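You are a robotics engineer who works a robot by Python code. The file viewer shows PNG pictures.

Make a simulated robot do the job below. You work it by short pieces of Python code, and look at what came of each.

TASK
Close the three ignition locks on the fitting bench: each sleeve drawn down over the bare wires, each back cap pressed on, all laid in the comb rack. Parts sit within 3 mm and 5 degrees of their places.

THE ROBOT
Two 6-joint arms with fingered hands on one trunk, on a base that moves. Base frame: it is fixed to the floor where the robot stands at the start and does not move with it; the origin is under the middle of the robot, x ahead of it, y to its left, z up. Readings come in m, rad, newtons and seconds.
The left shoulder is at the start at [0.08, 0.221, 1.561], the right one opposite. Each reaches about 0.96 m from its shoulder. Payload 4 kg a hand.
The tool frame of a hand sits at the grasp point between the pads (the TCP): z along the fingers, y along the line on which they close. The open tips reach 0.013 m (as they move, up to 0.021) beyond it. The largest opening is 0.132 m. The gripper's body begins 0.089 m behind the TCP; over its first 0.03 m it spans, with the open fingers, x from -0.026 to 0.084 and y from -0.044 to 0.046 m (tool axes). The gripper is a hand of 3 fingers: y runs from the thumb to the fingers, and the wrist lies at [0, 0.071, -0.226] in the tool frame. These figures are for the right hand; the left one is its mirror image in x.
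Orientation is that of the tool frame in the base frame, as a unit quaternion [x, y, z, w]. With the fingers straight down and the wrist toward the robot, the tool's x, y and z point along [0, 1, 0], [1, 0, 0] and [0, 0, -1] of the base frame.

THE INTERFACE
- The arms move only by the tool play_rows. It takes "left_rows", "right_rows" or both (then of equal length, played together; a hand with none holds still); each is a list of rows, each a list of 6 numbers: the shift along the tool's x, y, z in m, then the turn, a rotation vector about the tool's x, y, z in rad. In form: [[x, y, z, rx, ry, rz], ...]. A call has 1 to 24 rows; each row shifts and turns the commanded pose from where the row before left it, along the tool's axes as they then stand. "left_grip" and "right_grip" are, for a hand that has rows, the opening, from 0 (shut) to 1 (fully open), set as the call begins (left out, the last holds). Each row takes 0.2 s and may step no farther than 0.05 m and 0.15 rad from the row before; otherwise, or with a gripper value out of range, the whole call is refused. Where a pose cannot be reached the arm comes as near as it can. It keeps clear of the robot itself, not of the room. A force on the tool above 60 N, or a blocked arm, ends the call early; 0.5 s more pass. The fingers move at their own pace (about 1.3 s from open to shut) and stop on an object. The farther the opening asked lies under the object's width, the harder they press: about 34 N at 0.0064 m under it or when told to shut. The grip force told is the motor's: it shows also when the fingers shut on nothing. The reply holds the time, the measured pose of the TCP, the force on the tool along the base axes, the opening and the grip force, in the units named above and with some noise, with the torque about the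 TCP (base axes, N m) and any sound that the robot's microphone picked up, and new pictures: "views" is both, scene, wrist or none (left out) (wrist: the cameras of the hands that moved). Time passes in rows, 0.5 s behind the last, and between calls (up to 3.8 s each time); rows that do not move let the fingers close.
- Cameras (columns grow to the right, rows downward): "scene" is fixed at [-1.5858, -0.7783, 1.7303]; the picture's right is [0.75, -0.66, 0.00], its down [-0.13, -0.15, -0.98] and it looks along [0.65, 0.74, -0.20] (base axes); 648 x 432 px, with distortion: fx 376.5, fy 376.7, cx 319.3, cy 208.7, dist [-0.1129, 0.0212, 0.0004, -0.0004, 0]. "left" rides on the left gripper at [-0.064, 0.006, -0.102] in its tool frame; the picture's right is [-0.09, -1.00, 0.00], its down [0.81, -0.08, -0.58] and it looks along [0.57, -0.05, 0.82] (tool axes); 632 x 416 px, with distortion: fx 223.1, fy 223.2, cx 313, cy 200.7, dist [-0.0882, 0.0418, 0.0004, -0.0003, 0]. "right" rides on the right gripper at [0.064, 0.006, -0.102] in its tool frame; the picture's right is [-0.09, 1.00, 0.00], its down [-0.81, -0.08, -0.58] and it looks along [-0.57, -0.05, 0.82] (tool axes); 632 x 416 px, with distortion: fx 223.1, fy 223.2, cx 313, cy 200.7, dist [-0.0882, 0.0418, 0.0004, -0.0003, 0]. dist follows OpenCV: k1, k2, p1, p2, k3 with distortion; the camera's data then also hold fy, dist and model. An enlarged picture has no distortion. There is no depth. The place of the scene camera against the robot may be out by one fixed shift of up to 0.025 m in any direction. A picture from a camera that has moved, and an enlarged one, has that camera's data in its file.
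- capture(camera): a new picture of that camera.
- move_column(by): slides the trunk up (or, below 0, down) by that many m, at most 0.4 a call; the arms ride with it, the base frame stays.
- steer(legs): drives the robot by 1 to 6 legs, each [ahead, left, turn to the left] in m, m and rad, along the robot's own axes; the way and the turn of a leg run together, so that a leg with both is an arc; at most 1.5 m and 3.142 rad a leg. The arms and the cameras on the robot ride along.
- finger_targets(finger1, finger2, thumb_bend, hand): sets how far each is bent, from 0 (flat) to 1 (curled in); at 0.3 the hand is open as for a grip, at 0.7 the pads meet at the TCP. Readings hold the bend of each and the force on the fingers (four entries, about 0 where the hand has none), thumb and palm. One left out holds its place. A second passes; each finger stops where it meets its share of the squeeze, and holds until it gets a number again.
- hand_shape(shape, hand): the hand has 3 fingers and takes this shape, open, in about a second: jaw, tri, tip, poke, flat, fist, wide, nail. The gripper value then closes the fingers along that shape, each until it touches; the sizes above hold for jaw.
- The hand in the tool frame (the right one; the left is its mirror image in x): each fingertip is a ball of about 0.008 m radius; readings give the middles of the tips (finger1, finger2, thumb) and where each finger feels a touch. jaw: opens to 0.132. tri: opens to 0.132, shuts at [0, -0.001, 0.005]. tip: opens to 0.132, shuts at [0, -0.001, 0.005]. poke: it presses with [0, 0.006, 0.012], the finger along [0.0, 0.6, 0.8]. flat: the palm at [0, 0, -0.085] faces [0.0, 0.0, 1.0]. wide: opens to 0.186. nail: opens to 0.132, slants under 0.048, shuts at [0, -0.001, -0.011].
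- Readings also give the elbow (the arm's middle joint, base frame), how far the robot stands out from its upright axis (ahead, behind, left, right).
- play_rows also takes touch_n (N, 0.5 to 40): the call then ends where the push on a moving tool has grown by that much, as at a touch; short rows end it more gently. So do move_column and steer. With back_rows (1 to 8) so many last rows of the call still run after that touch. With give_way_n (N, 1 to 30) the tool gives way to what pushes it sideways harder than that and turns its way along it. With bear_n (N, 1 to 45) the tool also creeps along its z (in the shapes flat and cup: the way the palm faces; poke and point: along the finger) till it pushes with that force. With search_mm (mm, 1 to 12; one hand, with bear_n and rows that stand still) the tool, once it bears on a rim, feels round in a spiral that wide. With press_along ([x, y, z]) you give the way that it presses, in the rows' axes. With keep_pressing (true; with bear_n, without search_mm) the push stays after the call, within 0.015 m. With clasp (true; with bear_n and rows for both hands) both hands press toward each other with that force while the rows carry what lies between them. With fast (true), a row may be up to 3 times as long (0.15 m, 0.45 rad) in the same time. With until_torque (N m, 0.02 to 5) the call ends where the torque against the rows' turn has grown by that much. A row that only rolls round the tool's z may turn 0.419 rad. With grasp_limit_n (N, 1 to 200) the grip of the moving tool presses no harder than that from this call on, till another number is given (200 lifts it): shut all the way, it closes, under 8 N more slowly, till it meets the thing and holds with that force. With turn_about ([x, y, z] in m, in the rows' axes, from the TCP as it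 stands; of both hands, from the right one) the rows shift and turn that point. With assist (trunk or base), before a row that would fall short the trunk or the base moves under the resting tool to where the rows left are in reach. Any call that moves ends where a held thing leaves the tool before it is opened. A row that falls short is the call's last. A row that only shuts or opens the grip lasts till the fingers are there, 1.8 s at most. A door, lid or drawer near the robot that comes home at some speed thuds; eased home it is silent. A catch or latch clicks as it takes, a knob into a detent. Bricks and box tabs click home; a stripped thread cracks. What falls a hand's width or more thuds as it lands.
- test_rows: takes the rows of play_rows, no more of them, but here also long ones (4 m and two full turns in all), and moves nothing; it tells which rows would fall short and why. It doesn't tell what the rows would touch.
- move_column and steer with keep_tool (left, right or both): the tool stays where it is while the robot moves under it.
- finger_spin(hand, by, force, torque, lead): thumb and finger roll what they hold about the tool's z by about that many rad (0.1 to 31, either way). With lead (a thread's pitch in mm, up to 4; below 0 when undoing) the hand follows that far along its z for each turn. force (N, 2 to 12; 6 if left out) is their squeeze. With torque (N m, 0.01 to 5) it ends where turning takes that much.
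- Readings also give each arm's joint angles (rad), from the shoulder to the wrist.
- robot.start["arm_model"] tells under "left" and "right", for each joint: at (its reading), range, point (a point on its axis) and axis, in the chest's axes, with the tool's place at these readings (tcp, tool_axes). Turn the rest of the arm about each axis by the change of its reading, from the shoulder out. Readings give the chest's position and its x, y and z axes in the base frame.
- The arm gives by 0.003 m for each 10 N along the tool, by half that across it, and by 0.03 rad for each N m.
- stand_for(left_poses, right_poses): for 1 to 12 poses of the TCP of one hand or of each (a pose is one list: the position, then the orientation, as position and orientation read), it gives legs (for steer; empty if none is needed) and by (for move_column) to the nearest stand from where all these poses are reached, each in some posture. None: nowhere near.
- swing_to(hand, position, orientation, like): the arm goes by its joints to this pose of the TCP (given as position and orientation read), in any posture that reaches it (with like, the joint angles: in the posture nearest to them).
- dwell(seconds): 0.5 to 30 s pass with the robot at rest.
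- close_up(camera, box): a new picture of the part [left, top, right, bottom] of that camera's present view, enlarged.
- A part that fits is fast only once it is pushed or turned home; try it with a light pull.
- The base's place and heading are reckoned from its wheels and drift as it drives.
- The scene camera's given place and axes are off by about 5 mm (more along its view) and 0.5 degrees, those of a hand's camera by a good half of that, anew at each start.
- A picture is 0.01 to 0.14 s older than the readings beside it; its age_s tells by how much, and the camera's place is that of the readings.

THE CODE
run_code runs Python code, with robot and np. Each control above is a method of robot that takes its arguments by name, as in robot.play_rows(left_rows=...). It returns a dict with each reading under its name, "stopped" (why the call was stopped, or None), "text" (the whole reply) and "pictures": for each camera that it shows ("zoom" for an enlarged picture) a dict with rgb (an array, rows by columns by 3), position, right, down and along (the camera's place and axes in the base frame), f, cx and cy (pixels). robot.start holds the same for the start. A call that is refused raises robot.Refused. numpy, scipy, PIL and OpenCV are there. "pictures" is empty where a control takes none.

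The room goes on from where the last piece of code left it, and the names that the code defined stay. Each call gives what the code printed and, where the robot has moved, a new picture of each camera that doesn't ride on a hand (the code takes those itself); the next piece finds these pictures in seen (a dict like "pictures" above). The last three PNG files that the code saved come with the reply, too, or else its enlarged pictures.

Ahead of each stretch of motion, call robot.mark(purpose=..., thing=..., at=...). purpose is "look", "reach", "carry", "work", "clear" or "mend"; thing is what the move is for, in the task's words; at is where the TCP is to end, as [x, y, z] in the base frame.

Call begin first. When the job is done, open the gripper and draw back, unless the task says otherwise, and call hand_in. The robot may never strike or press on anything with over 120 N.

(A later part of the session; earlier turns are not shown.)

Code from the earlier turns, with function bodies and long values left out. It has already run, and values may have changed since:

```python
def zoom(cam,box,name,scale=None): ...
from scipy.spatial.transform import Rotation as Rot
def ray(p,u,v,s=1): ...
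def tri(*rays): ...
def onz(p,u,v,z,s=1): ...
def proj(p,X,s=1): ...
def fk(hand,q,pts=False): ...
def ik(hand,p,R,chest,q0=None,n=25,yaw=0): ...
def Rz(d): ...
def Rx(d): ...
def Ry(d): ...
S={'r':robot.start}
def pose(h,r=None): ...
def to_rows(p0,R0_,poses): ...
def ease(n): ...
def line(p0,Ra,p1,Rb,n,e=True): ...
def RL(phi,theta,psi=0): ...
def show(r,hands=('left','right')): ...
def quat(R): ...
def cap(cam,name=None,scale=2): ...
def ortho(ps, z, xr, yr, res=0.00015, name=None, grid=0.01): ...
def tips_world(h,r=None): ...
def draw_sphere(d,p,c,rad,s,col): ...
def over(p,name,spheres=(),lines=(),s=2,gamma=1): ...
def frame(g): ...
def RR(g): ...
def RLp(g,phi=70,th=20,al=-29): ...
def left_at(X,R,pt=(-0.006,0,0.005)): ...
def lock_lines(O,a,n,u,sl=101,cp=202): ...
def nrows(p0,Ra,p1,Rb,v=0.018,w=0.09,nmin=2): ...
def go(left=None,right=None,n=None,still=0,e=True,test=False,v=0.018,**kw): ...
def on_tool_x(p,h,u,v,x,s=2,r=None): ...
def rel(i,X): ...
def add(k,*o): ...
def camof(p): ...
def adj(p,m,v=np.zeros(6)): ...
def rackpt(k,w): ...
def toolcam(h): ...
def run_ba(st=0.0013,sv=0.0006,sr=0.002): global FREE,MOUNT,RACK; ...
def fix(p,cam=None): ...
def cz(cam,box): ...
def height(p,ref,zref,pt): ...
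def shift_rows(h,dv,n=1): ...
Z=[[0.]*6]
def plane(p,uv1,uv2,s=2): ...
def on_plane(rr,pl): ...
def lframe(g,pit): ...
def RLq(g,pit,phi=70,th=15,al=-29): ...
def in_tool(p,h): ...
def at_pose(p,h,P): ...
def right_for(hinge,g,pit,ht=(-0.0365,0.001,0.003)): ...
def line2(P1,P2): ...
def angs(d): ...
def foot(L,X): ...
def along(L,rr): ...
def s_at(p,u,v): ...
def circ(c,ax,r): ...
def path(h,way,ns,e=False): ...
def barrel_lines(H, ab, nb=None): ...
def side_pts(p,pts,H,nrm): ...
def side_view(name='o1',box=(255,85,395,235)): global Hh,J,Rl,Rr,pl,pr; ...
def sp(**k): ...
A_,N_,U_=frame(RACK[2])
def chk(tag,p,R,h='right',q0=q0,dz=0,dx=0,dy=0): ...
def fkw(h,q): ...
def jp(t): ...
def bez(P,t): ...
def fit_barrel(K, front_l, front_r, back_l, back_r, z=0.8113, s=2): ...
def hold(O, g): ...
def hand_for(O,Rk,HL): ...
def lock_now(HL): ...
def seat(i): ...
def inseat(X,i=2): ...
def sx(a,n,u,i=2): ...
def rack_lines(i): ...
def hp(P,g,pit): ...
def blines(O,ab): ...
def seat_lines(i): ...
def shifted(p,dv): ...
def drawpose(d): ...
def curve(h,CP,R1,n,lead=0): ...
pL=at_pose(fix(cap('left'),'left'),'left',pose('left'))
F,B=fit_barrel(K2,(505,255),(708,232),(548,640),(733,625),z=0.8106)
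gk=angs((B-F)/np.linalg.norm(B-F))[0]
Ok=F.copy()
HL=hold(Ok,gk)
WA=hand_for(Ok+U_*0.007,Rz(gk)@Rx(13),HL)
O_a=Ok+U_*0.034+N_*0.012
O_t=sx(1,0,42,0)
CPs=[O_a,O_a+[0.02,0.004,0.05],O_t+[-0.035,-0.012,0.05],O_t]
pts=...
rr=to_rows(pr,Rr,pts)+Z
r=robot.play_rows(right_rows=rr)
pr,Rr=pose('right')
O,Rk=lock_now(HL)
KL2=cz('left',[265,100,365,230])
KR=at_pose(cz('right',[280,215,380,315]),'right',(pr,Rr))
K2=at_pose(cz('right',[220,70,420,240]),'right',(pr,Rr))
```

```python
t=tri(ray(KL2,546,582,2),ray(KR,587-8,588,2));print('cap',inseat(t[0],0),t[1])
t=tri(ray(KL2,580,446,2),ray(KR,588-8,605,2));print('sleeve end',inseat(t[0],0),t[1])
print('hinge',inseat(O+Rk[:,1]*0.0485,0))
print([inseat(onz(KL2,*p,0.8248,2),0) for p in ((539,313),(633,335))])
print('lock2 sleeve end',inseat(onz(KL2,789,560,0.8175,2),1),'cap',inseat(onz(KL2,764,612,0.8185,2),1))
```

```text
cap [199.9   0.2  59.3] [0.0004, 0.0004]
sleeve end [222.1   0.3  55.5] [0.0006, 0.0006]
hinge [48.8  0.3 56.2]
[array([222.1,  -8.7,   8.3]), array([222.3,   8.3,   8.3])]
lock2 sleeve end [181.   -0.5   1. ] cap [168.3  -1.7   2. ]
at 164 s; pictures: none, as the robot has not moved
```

```python
g_=4.55
W2=hand_for(sx(3.3,0,17.5,0),Rz(g_)@Rx(13),HL)
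r=go(right=W2,n=5,still=1)
pr,Rr=pose('right');O,Rk=lock_now(HL);print(inseat(O,0),angs(Rk[:,1]))
KL2=cz('left',[275,110,345,200]);over(KL2,'o2',lines=rack_lines(0))
KR=at_pose(cz('right',[280,215,380,315]),'right',(pr,Rr));over(KR,'o3',lines=rack_lines(0)+rack_lines(1)[1:2])
K2=at_pose(cz('right',[250,90,390,200]),'right',(pr,Rr));over(K2,'o1',lines=seat_lines(0)+blines(O,Rk[:,1]),gamma=0.7)
```

```text
t 164.9 stopped: None
  left [0.8867 0.2612 0.957 ] F [-0.4, -0.4, -0.1] T [0.0, -0.01, 0.0] gap 0.0391 grip 0.0 q [-0.033, 0.494, 0.0, 1.815, -0.178, -1.621, -2.946]
  right [0.906  0.0376 0.8463] F [-0.5, -0.9, -0.4] T [-0.04, 0.01, -0.01] gap 0.0224 grip 33.7 q [-0.307, 0.475, 0.0, 1.471, 0.031, -1.211, -2.84]
  | right_touch: [[0.0126, 0.0097, 0.0036], [-0.0106, 0.0129, 0.006], [-0.0005, -0.0108, 0.0035]] | right joints allow a turn about the tool's z of: [1.745, 0.0]
[ 3.5  1.  17.7] (4.76, 13.01)
at 165 s; pictures: scene, o2.png, o3.png, o1.png
```

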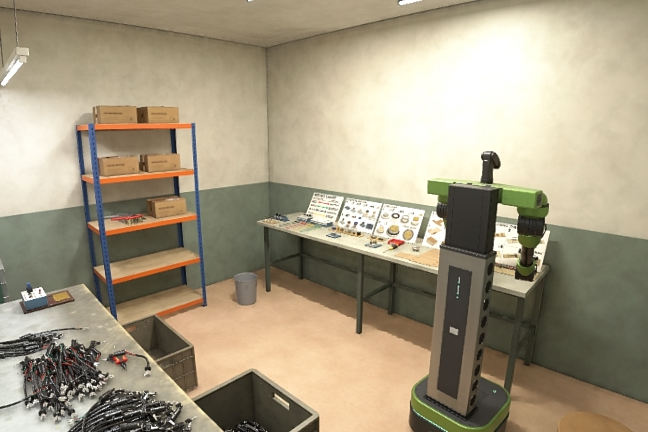

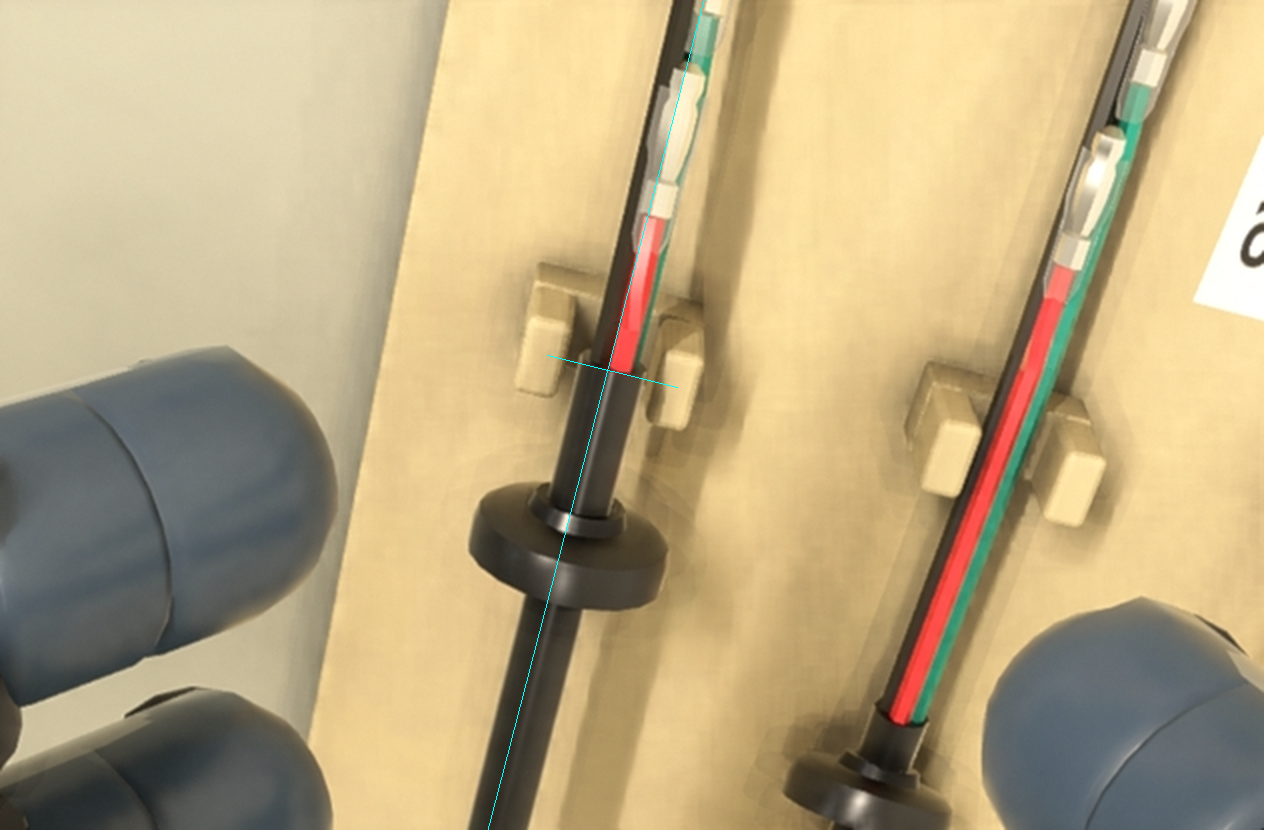

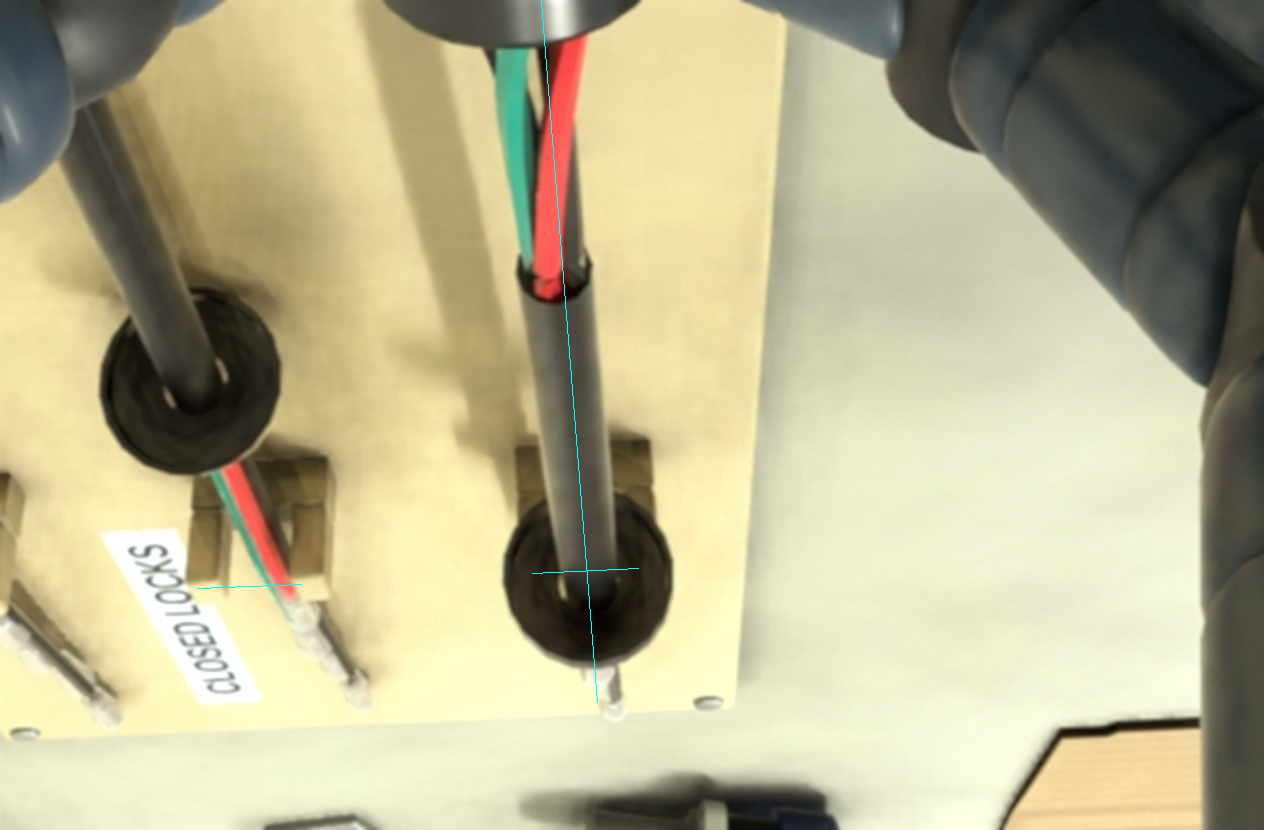

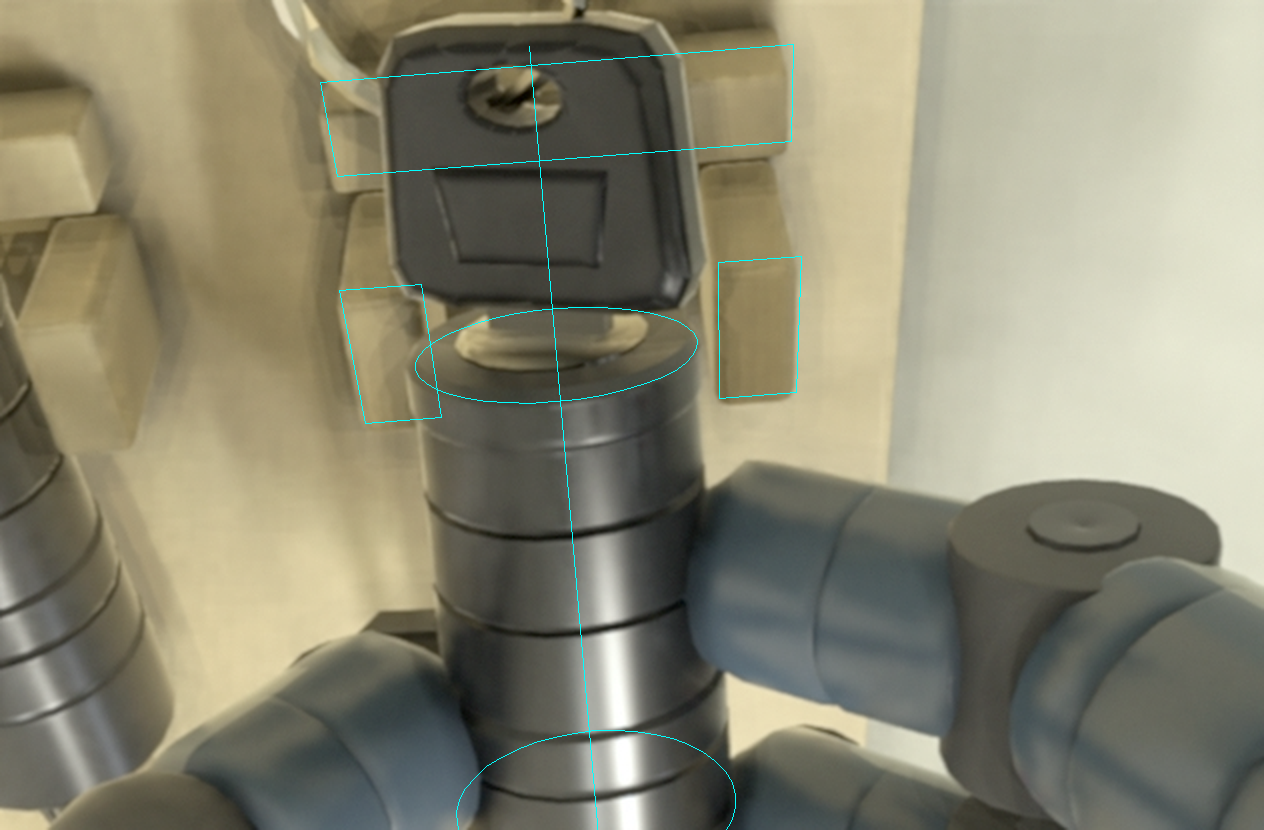

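```python
g_=4.5
W3=hand_for(sx(3.3,0.1,6.5,0),Rz(g_)@Rx(11),HL)
W4=hand_for(sx(4.8,0.1,3.0,0),Rz(g_)@Rx(4)@Ry(-7),HL)
W5=hand_for(sx(5.0,0.1,-1.0,0),Rz(g_)@Rx(1)@Ry(-11),HL)
r=robot.play_rows(right_rows=path('right',[W3,W4,W5],[4,3,4]),touch_n=4);show(r,['right'])
pr,Rr=pose('right');O,Rk=lock_now(HL);print(inseat(O,0),angs(Rk[:,1]),np.degrees(np.arcsin(Rk[2,0])))
KL2=cz('left',[255,130,345,300]);over(KL2,'o2')
KL=cz('left',[255,240,315,295]);over(KL,'o3',gamma=0.6)
K2=at_pose(cz('right',[240,90,400,240]),'right',(pr,Rr));over(K2,'o1',lines=seat_lines(0)+blines(O,Rk[:,1]),gamma=0.7)
```

```text
t 166.5 stopped: stopped in row 5 (right hand): the force on the tool changed by as much as was asked; the commanded pose now lies on the row's line, as far along as the tool got
  right [0.9053 0.0361 0.8372] F [0.0, -0.1, 0.1] T [0.01, 0.01, -0.04] gap 0.0221 grip 34.1 q [-0.318, 0.476, 0.0, 1.449, 0.003, -1.201, -2.841]
  | right_touch: [[0.0114, 0.0098, 0.0043], [-0.0115, 0.0108, 0.0056], [-0.0004, -0.0113, 0.003]] | right joints allow a turn about the tool's z of: [1.92, 0.0] | stopped in row 5 (right hand): the force on the tool changed by as much as was asked; the commanded pose now lies on the row's line, as far along as the tool got
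[1.8 0.2 9.3] (4.81, 11.37) -0.05951335246151014
at 166 s; pictures: scene, o2.png, o3.png, o1.png
```

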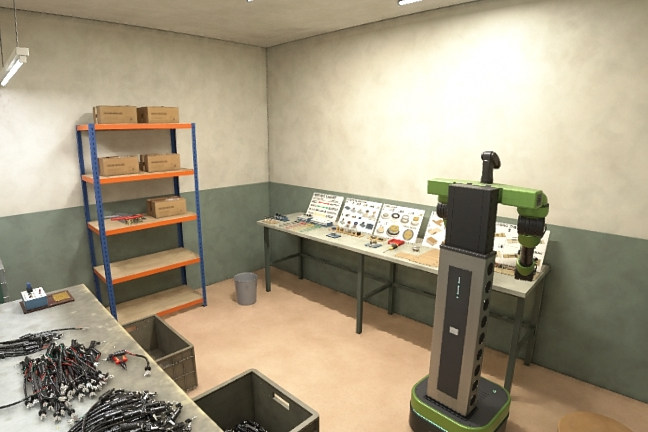

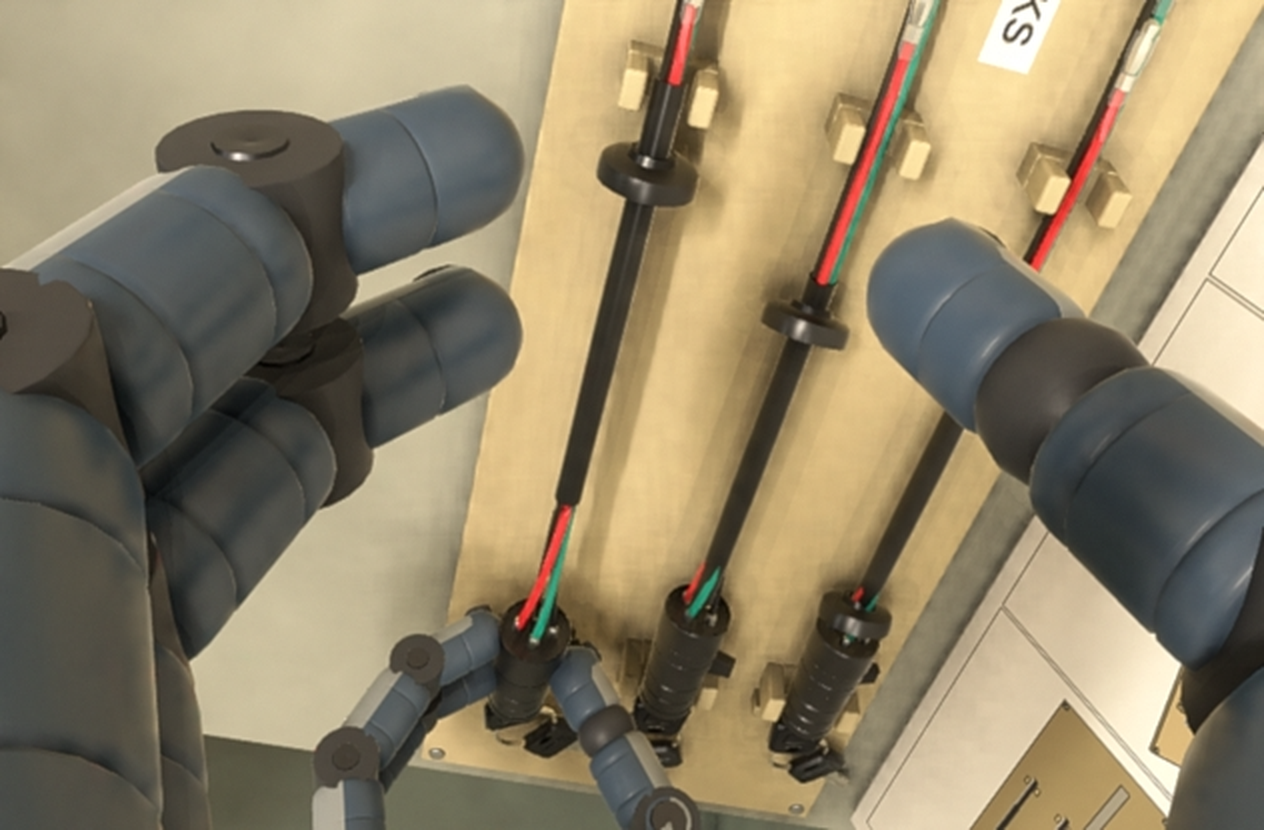

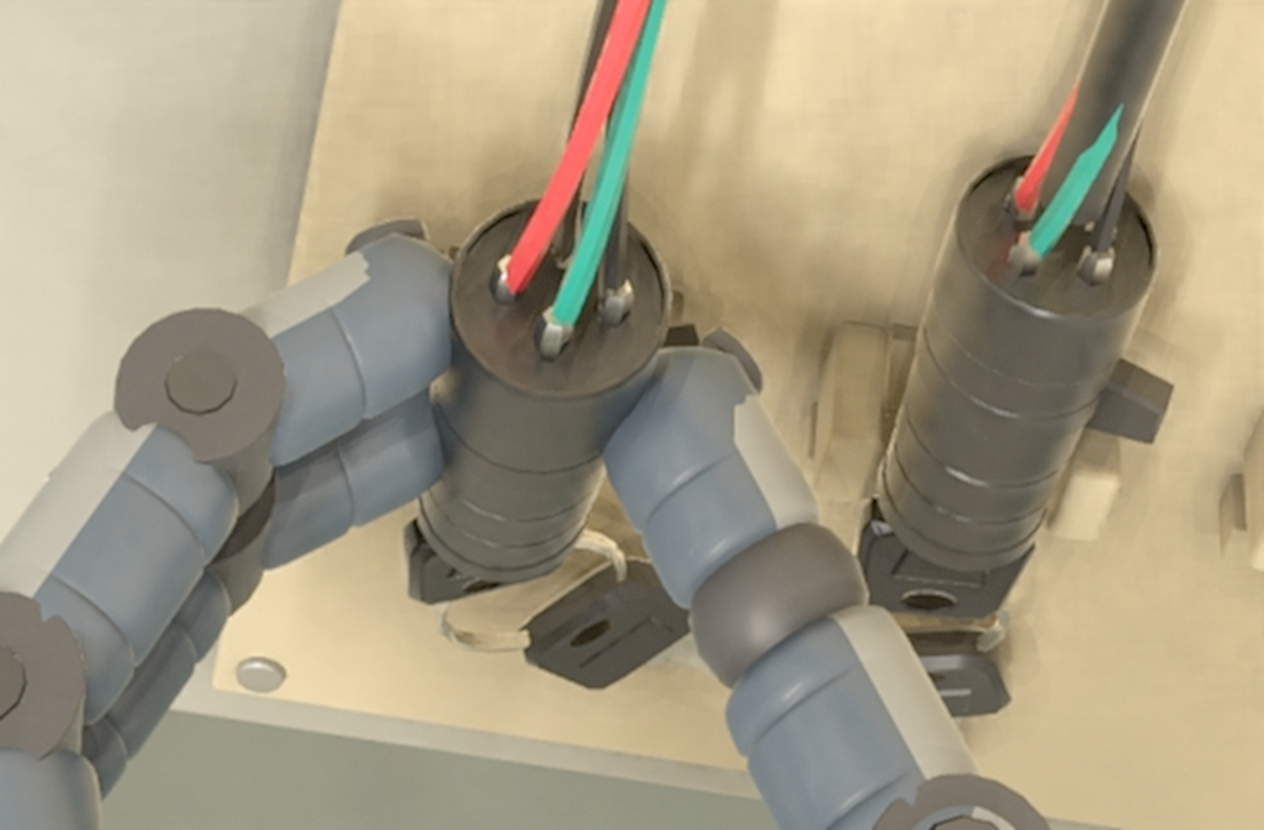

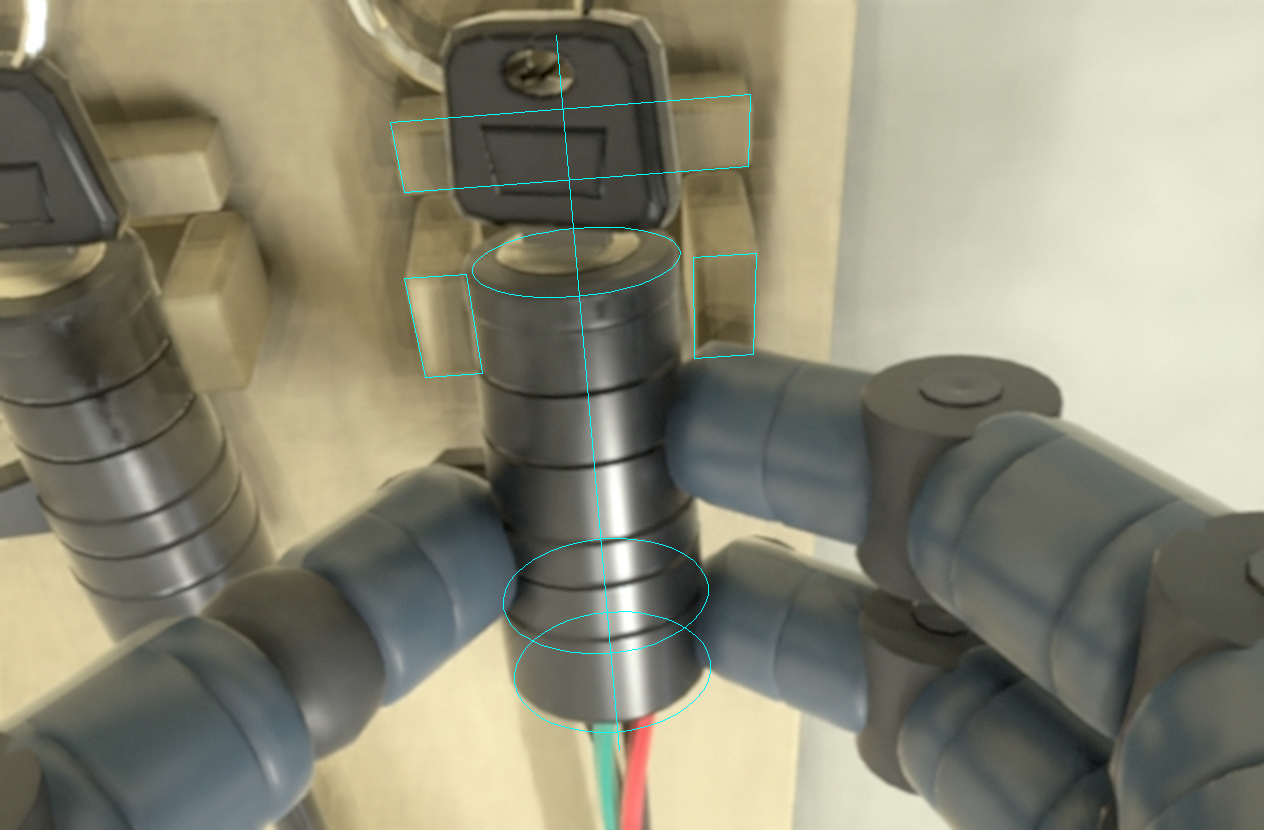

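```python
import inspect
r=S['r'];show(r)
print(r['text'])
O,Rk=lock_now(HL);print(inseat(O,0),Rk,angs(Rk[:,0]))
pl=cap('left');pr_=cap('right')
print(proj(fix(pl,'left') if False else pl,np.array([sx(0,0,0,0),sx(220,0,0,0),sx(0,0,0,2),sx(220,0,0,2)]),1))
over(pl,'a',gamma=0.8);over(pr_,'b',gamma=0.8)
print(MOUNT)
```

```text
t 166.5 stopped: stopped in row 5 (right hand): the force on the tool changed by as much as was asked; the commanded pose now lies on the row's line, as far along as the tool got
  left [0.8855 0.2609 0.9565] F [0.4, -0.5, -0.2] T [0.01, -0.01, 0.04] gap 0.0391 grip 0.0 q [-0.033, 0.494, 0.0, 1.815, -0.178, -1.621, -2.946]
  right [0.9053 0.0361 0.8372] F [0.0, -0.1, 0.1] T [0.01, 0.01, -0.04] gap 0.0221 grip 34.1 q [-0.318, 0.476, 0.0, 1.449, 0.003, -1.201, -2.841]
  | right_touch: [[0.0114, 0.0098, 0.0043], [-0.0115, 0.0108, 0.0056], [-0.0004, -0.0113, 0.003]] | right joints allow a turn about the tool's z of: [1.92, 0.0] | stopped in row 5 (right hand): the force on the tool changed by as much as was asked; the commanded pose now lies on the row's line, as far along as the tool got
clock: 166.5
left_position: [0.8855, 0.2609, 0.9565]
left_orientation: [0.787, -0.618, -0.002, -0.003]
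left_wrist_force: [0.4, -0.5, -0.2]
left_torque: [0.01, -0.01, 0.04]
left_finger_gap: 0.0391
left_grip_force: 0.0
left_shape: jaw
left_bend: [0.58, 0.58, 0.58]
left_finger forces: [0.1, 0.0, 0.0, 0.1, 0.0, 0.1]
left_fingertips: [[-0.012, 0.028, 0.0045], [0.0126, 0.0277, 0.005], [-0.0002, -0.0297, 0.0034]]
left_joint angles: [-0.033, 0.494, 0.0, 1.815, -0.178, -1.621, -2.946]
left_elbow: [0.5333, 0.2523, 0.9814]
right_position: [0.9053, 0.0361, 0.8372]
right_orientation: [0.736, -0.67, -0.074, -0.067]
right_wrist_force: [0.0, -0.1, 0.1]
right_torque: [0.01, 0.01, -0.04]
right_finger_gap: 0.0221
right_grip_force: 34.1
right_shape: jaw
right_bend: [0.67, 0.65, 0.64]
right_finger forces: [14.9, 13.5, 0.1, 0.0, 29.5, 0.1]
right_fingertips: [[0.0114, 0.0138, 0.0025], [-0.0119, 0.0156, 0.0034], [0.0003, -0.0156, 0.0023]]
right_touch: [[0.0114, 0.0098, 0.0043], [-0.0115, 0.0108, 0.0056], [-0.0004, -0.0113, 0.003]]
right_joint angles: [-0.318, 0.476, 0.0, 1.449, 0.003, -1.201, -2.841]
right_elbow: [0.5193, -0.1181, 0.9783]
right joints allow a turn about the tool's z of: [1.92, 0.0]
trunk travel left (down, up): [-0.546, 0.294]
robot x, y, heading: [0.2433, 0.0377, 0.0]
stands out: [0.726, 0.29, 0.31, 0.311]
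chest position: [0.2473, 0.0362, 1.2939]
chest axes: [[1.0, 0.0021, -0.0033], [-0.0021, 1.0, -0.0004], [0.0033, 0.0004, 1.0]]
stopped in row 5 (right hand): the force on the tool changed by as much as was asked; the commanded pose now lies on the row's line, as far along as the tool got
[1.8 0.2 9.3] [[ 0.9965 -0.0822  0.0176]
 [ 0.084   0.9769 -0.1964]
 [-0.001   0.1972  0.9804]] (-85.18, -0.06)
[[275.7198 268.8821]
 [306.2473 149.0286]
 [334.7337 278.3563]
 [389.9077 170.0541]]
{'left': array([-0.0004,  0.0003, -0.    , -0.0002, -0.0001, -0.0027]), 'right': array([-0.    ,  0.002 , -0.0006,  0.0066,  0.0039, -0.0022])}
at 166 s; pictures: a.png, b.png
```

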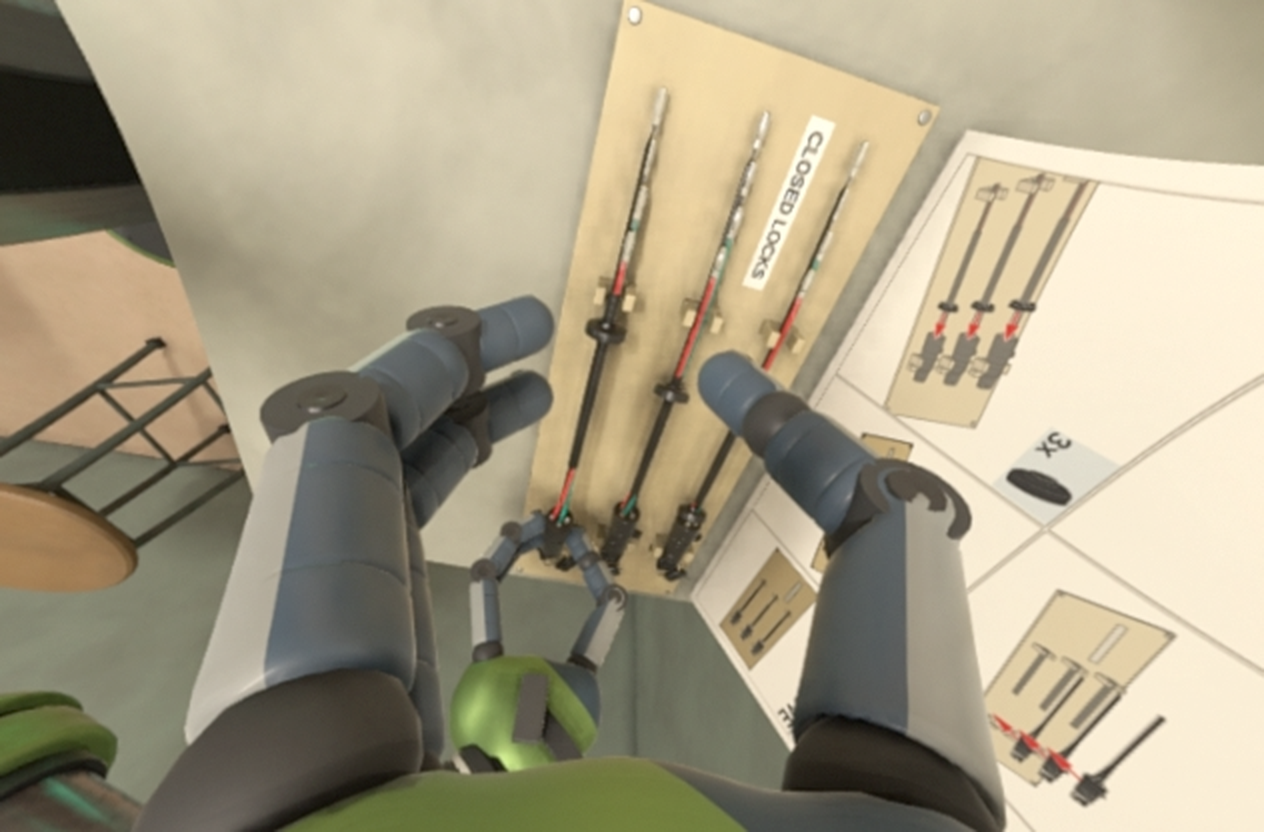

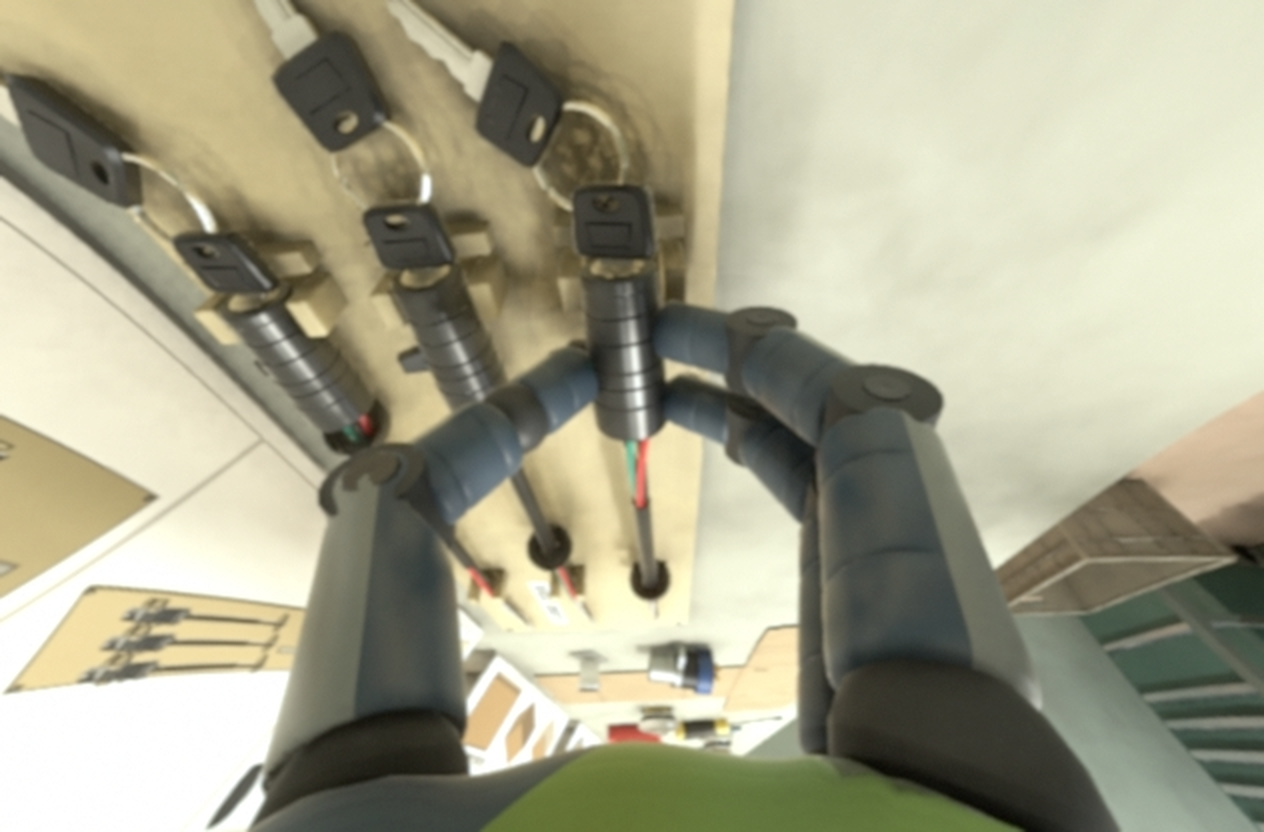

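```python
print(A_,N_,U_)
def lockR(yaw,pitch,roll): return Rz(yaw)@Rx(pitch)@Ry(roll)
print(lockR(4.8,11.4,0).round(3))
W=[hand_for(sx(6.0,0.2,9.6,0),lockR(4.8,9.5,-3),HL),hand_for(sx(6.0,0.0,5,0),lockR(4.7,4.5,-8),HL),hand_for(sx(5.8,0,0.0,0),lockR(4.6,1,-11),HL)]
rows=path('right',W,[2,2,3])
tx=robot.test_rows(right_rows=rows)['text'];print(tx)
if 'fall short' not in tx:
    robot.mark(purpose='carry',thing='third ignition lock into the comb rack',at=[float(x) for x in W[-1][0]])
    r=robot.play_rows(right_rows=rows,touch_n=4);show(r,('right',))
    O,Rk=lock_now(HL);print(inseat(O,0),Rk.round(3))
    pl=cz('left',[250,110,400,300]);pr_=cz('right',[230,60,400,320])
    over(pl,'a',gamma=0.8,s=1);over(pr_,'b',gamma=0.8,s=1)
```

```text
[-0.0768  0.997   0.    ] [0.997  0.0768 0.    ] [0. 0. 1.]
[[ 0.996 -0.082  0.017]
 [ 0.084  0.977 -0.197]
 [ 0.     0.198  0.98 ]]
every row is in reach
right fingertips at the last pose, as now bent (base frame): [[0.89, 0.028, 0.817], [0.887, 0.052, 0.816], [0.919, 0.042, 0.824]]
t 168.9 stopped: stopped in row 7 (right hand): the force on the tool changed by as much as was asked; the commanded pose now lies on the row's line, as far along as the tool got
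  right [0.9029 0.043  0.8245] F [0.3, 2.2, 1.2] T [-0.02, 0.01, -0.03] gap 0.0222 grip 34.2 q [-0.428, 0.386, 0.0, 1.511, -0.293, -1.056, -2.759]
  | right_touch: [[0.0114, 0.0101, 0.005], [-0.0113, 0.0108, 0.0049], [-0.0006, -0.0111, 0.0027]] | right joints allow a turn about the tool's z of: [1.92, -0.175] | stopped in row 7 (right hand): the force on the tool changed by as much as was asked; the commanded pose now lies on the row's line, as far along as the tool got
[ 7.2 -0.6  1.1] [[ 0.98  -0.076 -0.186]
 [ 0.071  0.997 -0.032]
 [ 0.188  0.018  0.982]]
at 169 s; pictures: scene, a.png, b.png
```

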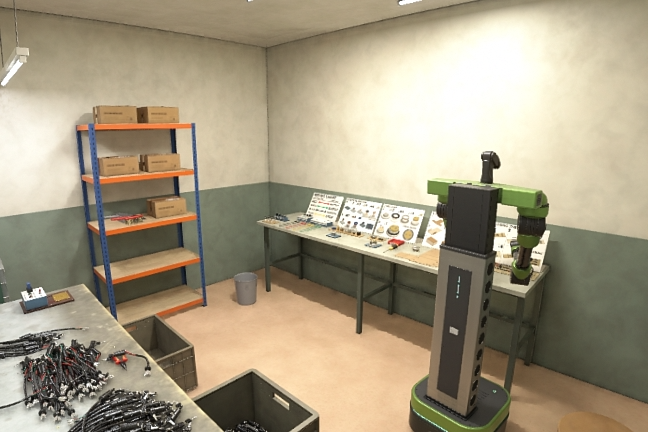

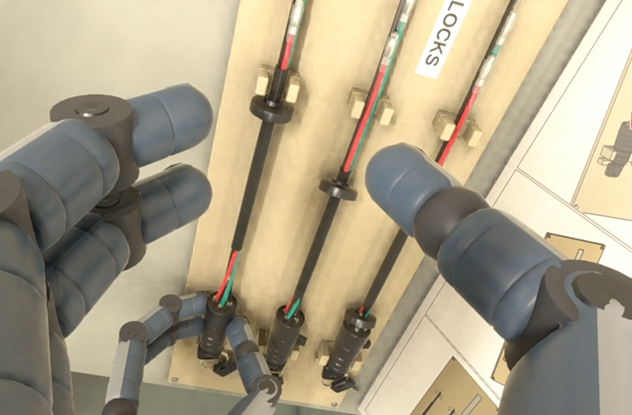

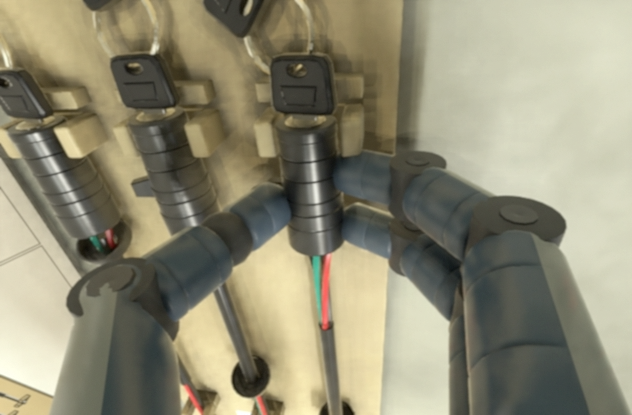

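```python
p,R=pose('right')
robot.mark(purpose='clear',thing='third ignition lock',at=[float(x) for x in p+[-0.012,0,0.045]])
rows=path('right',[(p+[-0.0005,0.0005,0],R),(p+[-0.001,0.0005,0],R),(p+[-0.002,0.0005,0.003],R),(p+[-0.005,0,0.02],R),(p+[-0.012,0,0.045],R)],[1,2,1,2,2])
r=robot.play_rows(right_rows=rows,right_grip=0.26);show(r,('right',))
pl=cz('left',[250,110,400,300]);pr_=cz('right',[200,100,400,330])
over(pl,'a',gamma=0.8,s=2,lines=seat_lines(0));over(pr_,'b',gamma=0.8,s=2,lines=seat_lines(0)+seat_lines(1))
```

```text
t 171.9 stopped: None
  right [0.8929 0.0418 0.8677] F [-0.3, -0.3, -0.7] T [-0.01, 0.01, -0.01] gap 0.0346 grip 0.2 q [-0.431, 0.394, 0.0, 1.634, -0.271, -1.187, -2.794]
  | right joints allow a turn about the tool's z of: [1.571, -0.175]
at 172 s; pictures: scene, a.png, b.png
```

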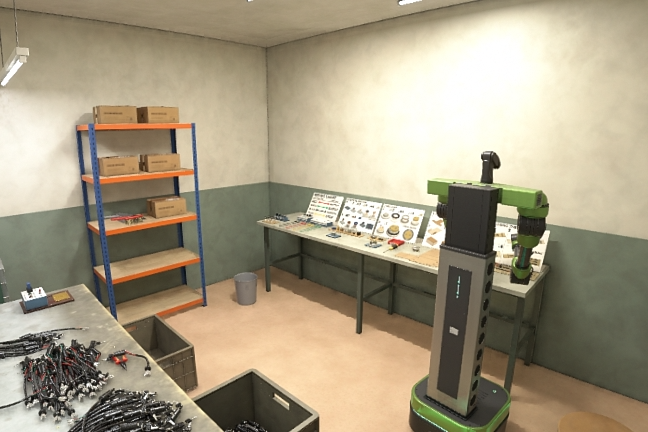

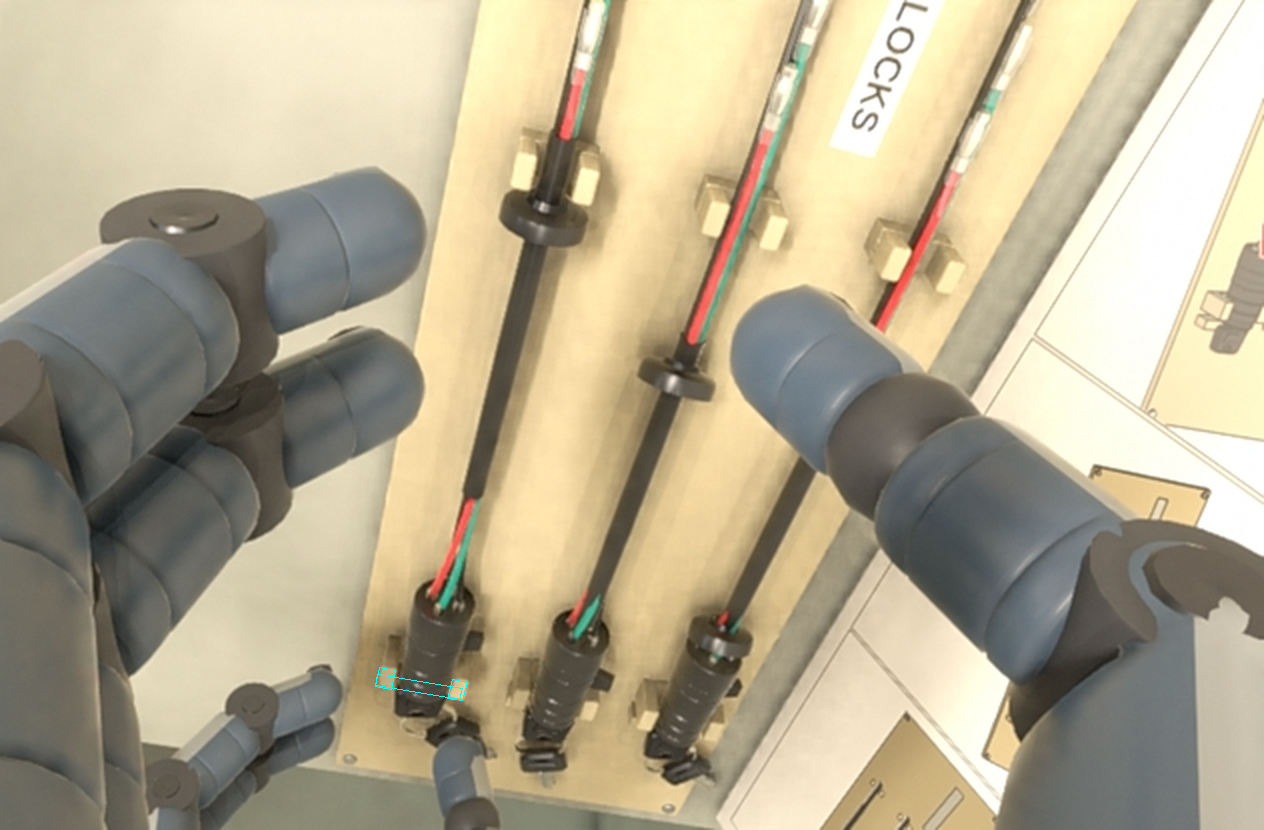

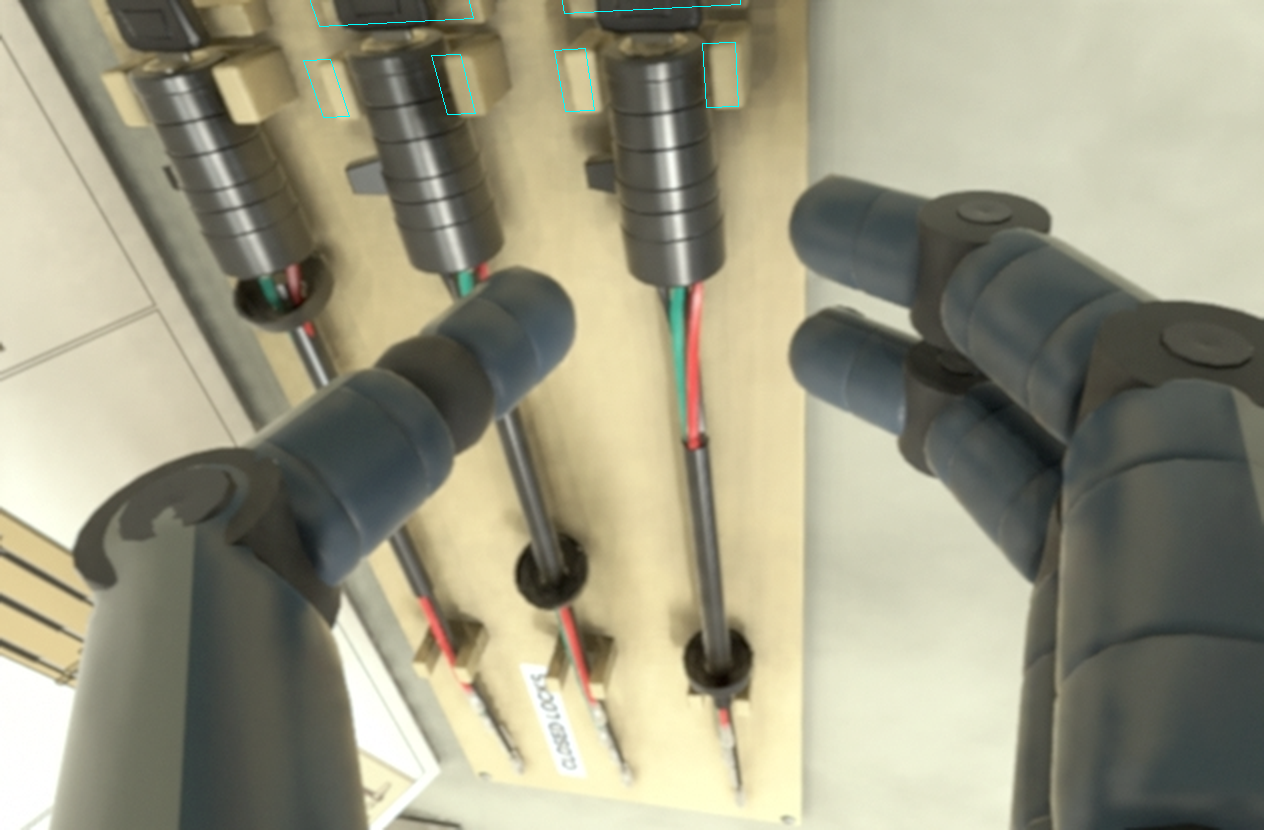

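```python
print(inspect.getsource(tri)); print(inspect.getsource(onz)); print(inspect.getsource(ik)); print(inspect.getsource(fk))
zs=seat(0)[2]
for nm,K,px in (('L front',pl,(472,497)),('L rear',pl,(566,140)),('L cap',pl,(543,218)),('R front',pr_,(694,442)),('R cap',pr_,(718,660))):
    print(nm,[inseat(onz(K,*px,zs+u/1e3,2),0) for u in (1,3)])
print('tri',inseat(tri([(pl,472,497),(pr_,694,442)],2)[0] if False else 0*seat(0),0))
for h in ('left','right'):
    print(h,[ (j['range']) for j in robot.start['arm_model'][h]['joints']] if 'joints' in robot.start['arm_model'][h] else robot.start['arm_model'][h])
```

```text
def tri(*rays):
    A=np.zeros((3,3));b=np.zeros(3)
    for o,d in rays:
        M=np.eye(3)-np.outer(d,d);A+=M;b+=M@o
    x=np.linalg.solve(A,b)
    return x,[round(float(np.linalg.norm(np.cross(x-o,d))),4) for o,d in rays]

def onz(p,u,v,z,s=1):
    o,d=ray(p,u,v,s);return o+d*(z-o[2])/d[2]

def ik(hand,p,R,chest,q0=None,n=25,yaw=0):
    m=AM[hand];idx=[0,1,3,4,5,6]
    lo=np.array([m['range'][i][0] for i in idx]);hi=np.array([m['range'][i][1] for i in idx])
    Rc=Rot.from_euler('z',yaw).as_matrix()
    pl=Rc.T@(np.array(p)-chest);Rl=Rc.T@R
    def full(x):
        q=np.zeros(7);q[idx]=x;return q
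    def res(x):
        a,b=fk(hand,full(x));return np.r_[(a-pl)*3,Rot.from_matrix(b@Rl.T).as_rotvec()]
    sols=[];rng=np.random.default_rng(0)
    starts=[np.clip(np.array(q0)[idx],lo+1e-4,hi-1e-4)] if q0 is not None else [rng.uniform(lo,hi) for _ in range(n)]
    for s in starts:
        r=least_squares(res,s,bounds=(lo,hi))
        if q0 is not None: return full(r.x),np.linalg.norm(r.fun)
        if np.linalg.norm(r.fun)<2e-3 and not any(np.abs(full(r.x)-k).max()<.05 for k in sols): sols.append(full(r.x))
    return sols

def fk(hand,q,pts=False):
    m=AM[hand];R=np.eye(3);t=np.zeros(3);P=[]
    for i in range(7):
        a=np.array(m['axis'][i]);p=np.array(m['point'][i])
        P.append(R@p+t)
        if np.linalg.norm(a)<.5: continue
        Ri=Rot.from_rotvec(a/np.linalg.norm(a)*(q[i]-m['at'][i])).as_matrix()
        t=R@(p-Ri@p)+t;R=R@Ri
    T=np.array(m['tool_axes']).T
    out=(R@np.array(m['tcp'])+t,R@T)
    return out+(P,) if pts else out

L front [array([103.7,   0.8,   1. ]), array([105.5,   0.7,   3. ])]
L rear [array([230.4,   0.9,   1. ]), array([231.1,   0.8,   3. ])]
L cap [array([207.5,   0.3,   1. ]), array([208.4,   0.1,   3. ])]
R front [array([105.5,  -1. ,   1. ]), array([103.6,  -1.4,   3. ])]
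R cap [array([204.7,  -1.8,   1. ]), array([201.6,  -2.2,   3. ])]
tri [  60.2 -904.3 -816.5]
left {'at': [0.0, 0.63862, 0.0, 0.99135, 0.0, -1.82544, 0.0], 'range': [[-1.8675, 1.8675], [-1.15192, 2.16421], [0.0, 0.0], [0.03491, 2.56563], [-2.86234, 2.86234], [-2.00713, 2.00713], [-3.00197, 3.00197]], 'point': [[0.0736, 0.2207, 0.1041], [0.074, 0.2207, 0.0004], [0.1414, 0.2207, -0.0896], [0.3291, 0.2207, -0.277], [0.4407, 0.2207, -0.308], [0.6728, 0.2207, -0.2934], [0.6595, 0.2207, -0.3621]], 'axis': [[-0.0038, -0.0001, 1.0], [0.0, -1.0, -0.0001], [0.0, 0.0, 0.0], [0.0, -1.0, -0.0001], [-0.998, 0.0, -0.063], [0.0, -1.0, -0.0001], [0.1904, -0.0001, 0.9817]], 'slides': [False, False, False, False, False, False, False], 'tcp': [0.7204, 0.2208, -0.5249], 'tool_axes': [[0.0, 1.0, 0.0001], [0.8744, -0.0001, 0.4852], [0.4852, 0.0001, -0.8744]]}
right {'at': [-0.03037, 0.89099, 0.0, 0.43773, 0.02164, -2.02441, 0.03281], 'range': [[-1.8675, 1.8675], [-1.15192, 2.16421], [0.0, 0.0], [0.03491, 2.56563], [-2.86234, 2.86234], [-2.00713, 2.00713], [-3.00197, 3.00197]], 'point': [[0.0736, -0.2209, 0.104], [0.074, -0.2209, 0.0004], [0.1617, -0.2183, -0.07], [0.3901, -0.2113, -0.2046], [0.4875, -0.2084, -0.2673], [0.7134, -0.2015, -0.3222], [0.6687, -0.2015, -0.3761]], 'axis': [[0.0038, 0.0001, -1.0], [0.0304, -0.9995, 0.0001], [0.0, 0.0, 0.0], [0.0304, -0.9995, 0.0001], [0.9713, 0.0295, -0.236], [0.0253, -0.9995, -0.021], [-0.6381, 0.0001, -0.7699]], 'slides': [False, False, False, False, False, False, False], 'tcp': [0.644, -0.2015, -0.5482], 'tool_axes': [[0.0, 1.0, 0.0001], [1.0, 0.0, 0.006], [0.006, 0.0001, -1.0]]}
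at 172 s; pictures: none, as the robot has not moved
```

```python
CH=np.array(S['r']['chest position']);print(CH)
def RX(pitch,yaw=0):
    # tool y along +a, z down, then pitched so that the thumb (at -a) rises
    R0=np.column_stack([-N_,A_,-U_])
    return Rot.from_rotvec(U_*np.radians(yaw)).as_matrix()@Rot.from_rotvec(-N_*np.radians(pitch)).as_matrix()@R0
print(RX(20).round(3))
def tcp_for_tips(X,R,g):
    return X-R@np.array([0,0.008+0.066*g,0.005])
for pit in (10,20,30):
  for h in ('left','right'):
    for i,a in ((2,40),(0,40),(0,165),(1,185)):
        p=tcp_for_tips(sx(a,0,2,i),RX(pit),0.6)
        s_=ik(h,p,RX(pit),CH,n=12)
        print(pit,h,i,a,p.round(3),[q.round(2).tolist() for q in s_])
```

```text
[0.2469 0.0363 1.294 ]
[[-0.997 -0.072  0.026]
 [-0.077  0.937 -0.341]
 [-0.    -0.342 -0.94 ]]
10 left 2 40 [1.012 0.012 0.832] []
10 left 0 40 [0.907 0.003 0.832] [[-0.25, 0.63, 0.0, 1.13, -2.32, 1.45, -1.22], [-0.25, 0.63, 0.0, 1.13, 0.82, -1.45, 1.93]]
10 left 0 165 [0.897 0.128 0.832] [[-0.04, 0.54, 0.0, 1.27, -2.27, 1.65, -1.31], [-0.04, 0.54, 0.0, 1.27, 0.87, -1.65, 1.83]]
10 left 1 185 [0.948 0.152 0.832] [[0.01, 0.71, 0.0, 0.98, -2.27, 1.6, -1.43], [0.01, 0.71, 0.0, 0.98, 0.87, -1.6, 1.71]]
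10 right 2 40 [1.012 0.012 0.832] []
10 right 0 40 [0.907 0.003 0.832] [[-0.48, 0.85, 0.0, 0.73, 2.31, 1.88, 1.83], [-0.48, 0.85, 0.0, 0.73, -0.83, -1.88, -1.32]]
10 right 0 165 [0.897 0.128 0.832] []
10 right 1 185 [0.948 0.152 0.832] []
20 left 2 40 [1.011 0.015 0.839] []
20 left 0 40 [0.906 0.006 0.839] [[-0.19, 0.59, 0.0, 1.15, -2.14, 1.44, -1.29], [-0.19, 0.59, 0.0, 1.15, 1.01, -1.44, 1.86]]
20 left 0 165 [0.897 0.131 0.839] [[0.03, 0.53, 0.0, 1.25, -2.09, 1.64, -1.36], [0.03, 0.53, 0.0, 1.26, 1.05, -1.64, 1.78]]
20 left 1 185 [0.948 0.155 0.839] [[0.07, 0.71, 0.0, 0.95, -2.09, 1.61, -1.49], [0.07, 0.71, 0.0, 0.95, 1.05, -1.61, 1.65]]
20 right 2 40 [1.011 0.015 0.839] []
20 right 0 40 [0.906 0.006 0.839] [[-0.53, 0.97, 0.0, 0.44, 2.19, 1.87, 1.94], [-0.53, 0.98, 0.0, 0.44, -0.95, -1.87, -1.2]]
20 right 0 165 [0.897 0.131 0.839] []
20 right 1 185 [0.948 0.155 0.839] []
30 left 2 40 [1.011 0.019 0.847] []
30 left 0 40 [0.906 0.011 0.847] [[-0.13, 0.56, 0.0, 1.14, -1.95, 1.43, -1.37], [-0.13, 0.56, 0.0, 1.14, 1.19, -1.43, 1.77]]
30 left 0 165 [0.897 0.135 0.847] [[0.09, 0.52, 0.0, 1.21, -1.91, 1.64, -1.42], [0.09, 0.52, 0.0, 1.21, 1.23, -1.64, 1.72]]
30 left 1 185 [0.947 0.159 0.847] [[0.12, 0.71, 0.0, 0.88, -1.92, 1.62, -1.57], [0.12, 0.71, 0.0, 0.88, 1.22, -1.62, 1.58]]
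30 right 2 40 [1.011 0.019 0.847] []
30 right 0 40 [0.906 0.011 0.847] []
30 right 0 165 [0.897 0.135 0.847] []
30 right 1 185 [0.947 0.159 0.847] []
at 172 s; pictures: none, as the robot has not moved
```

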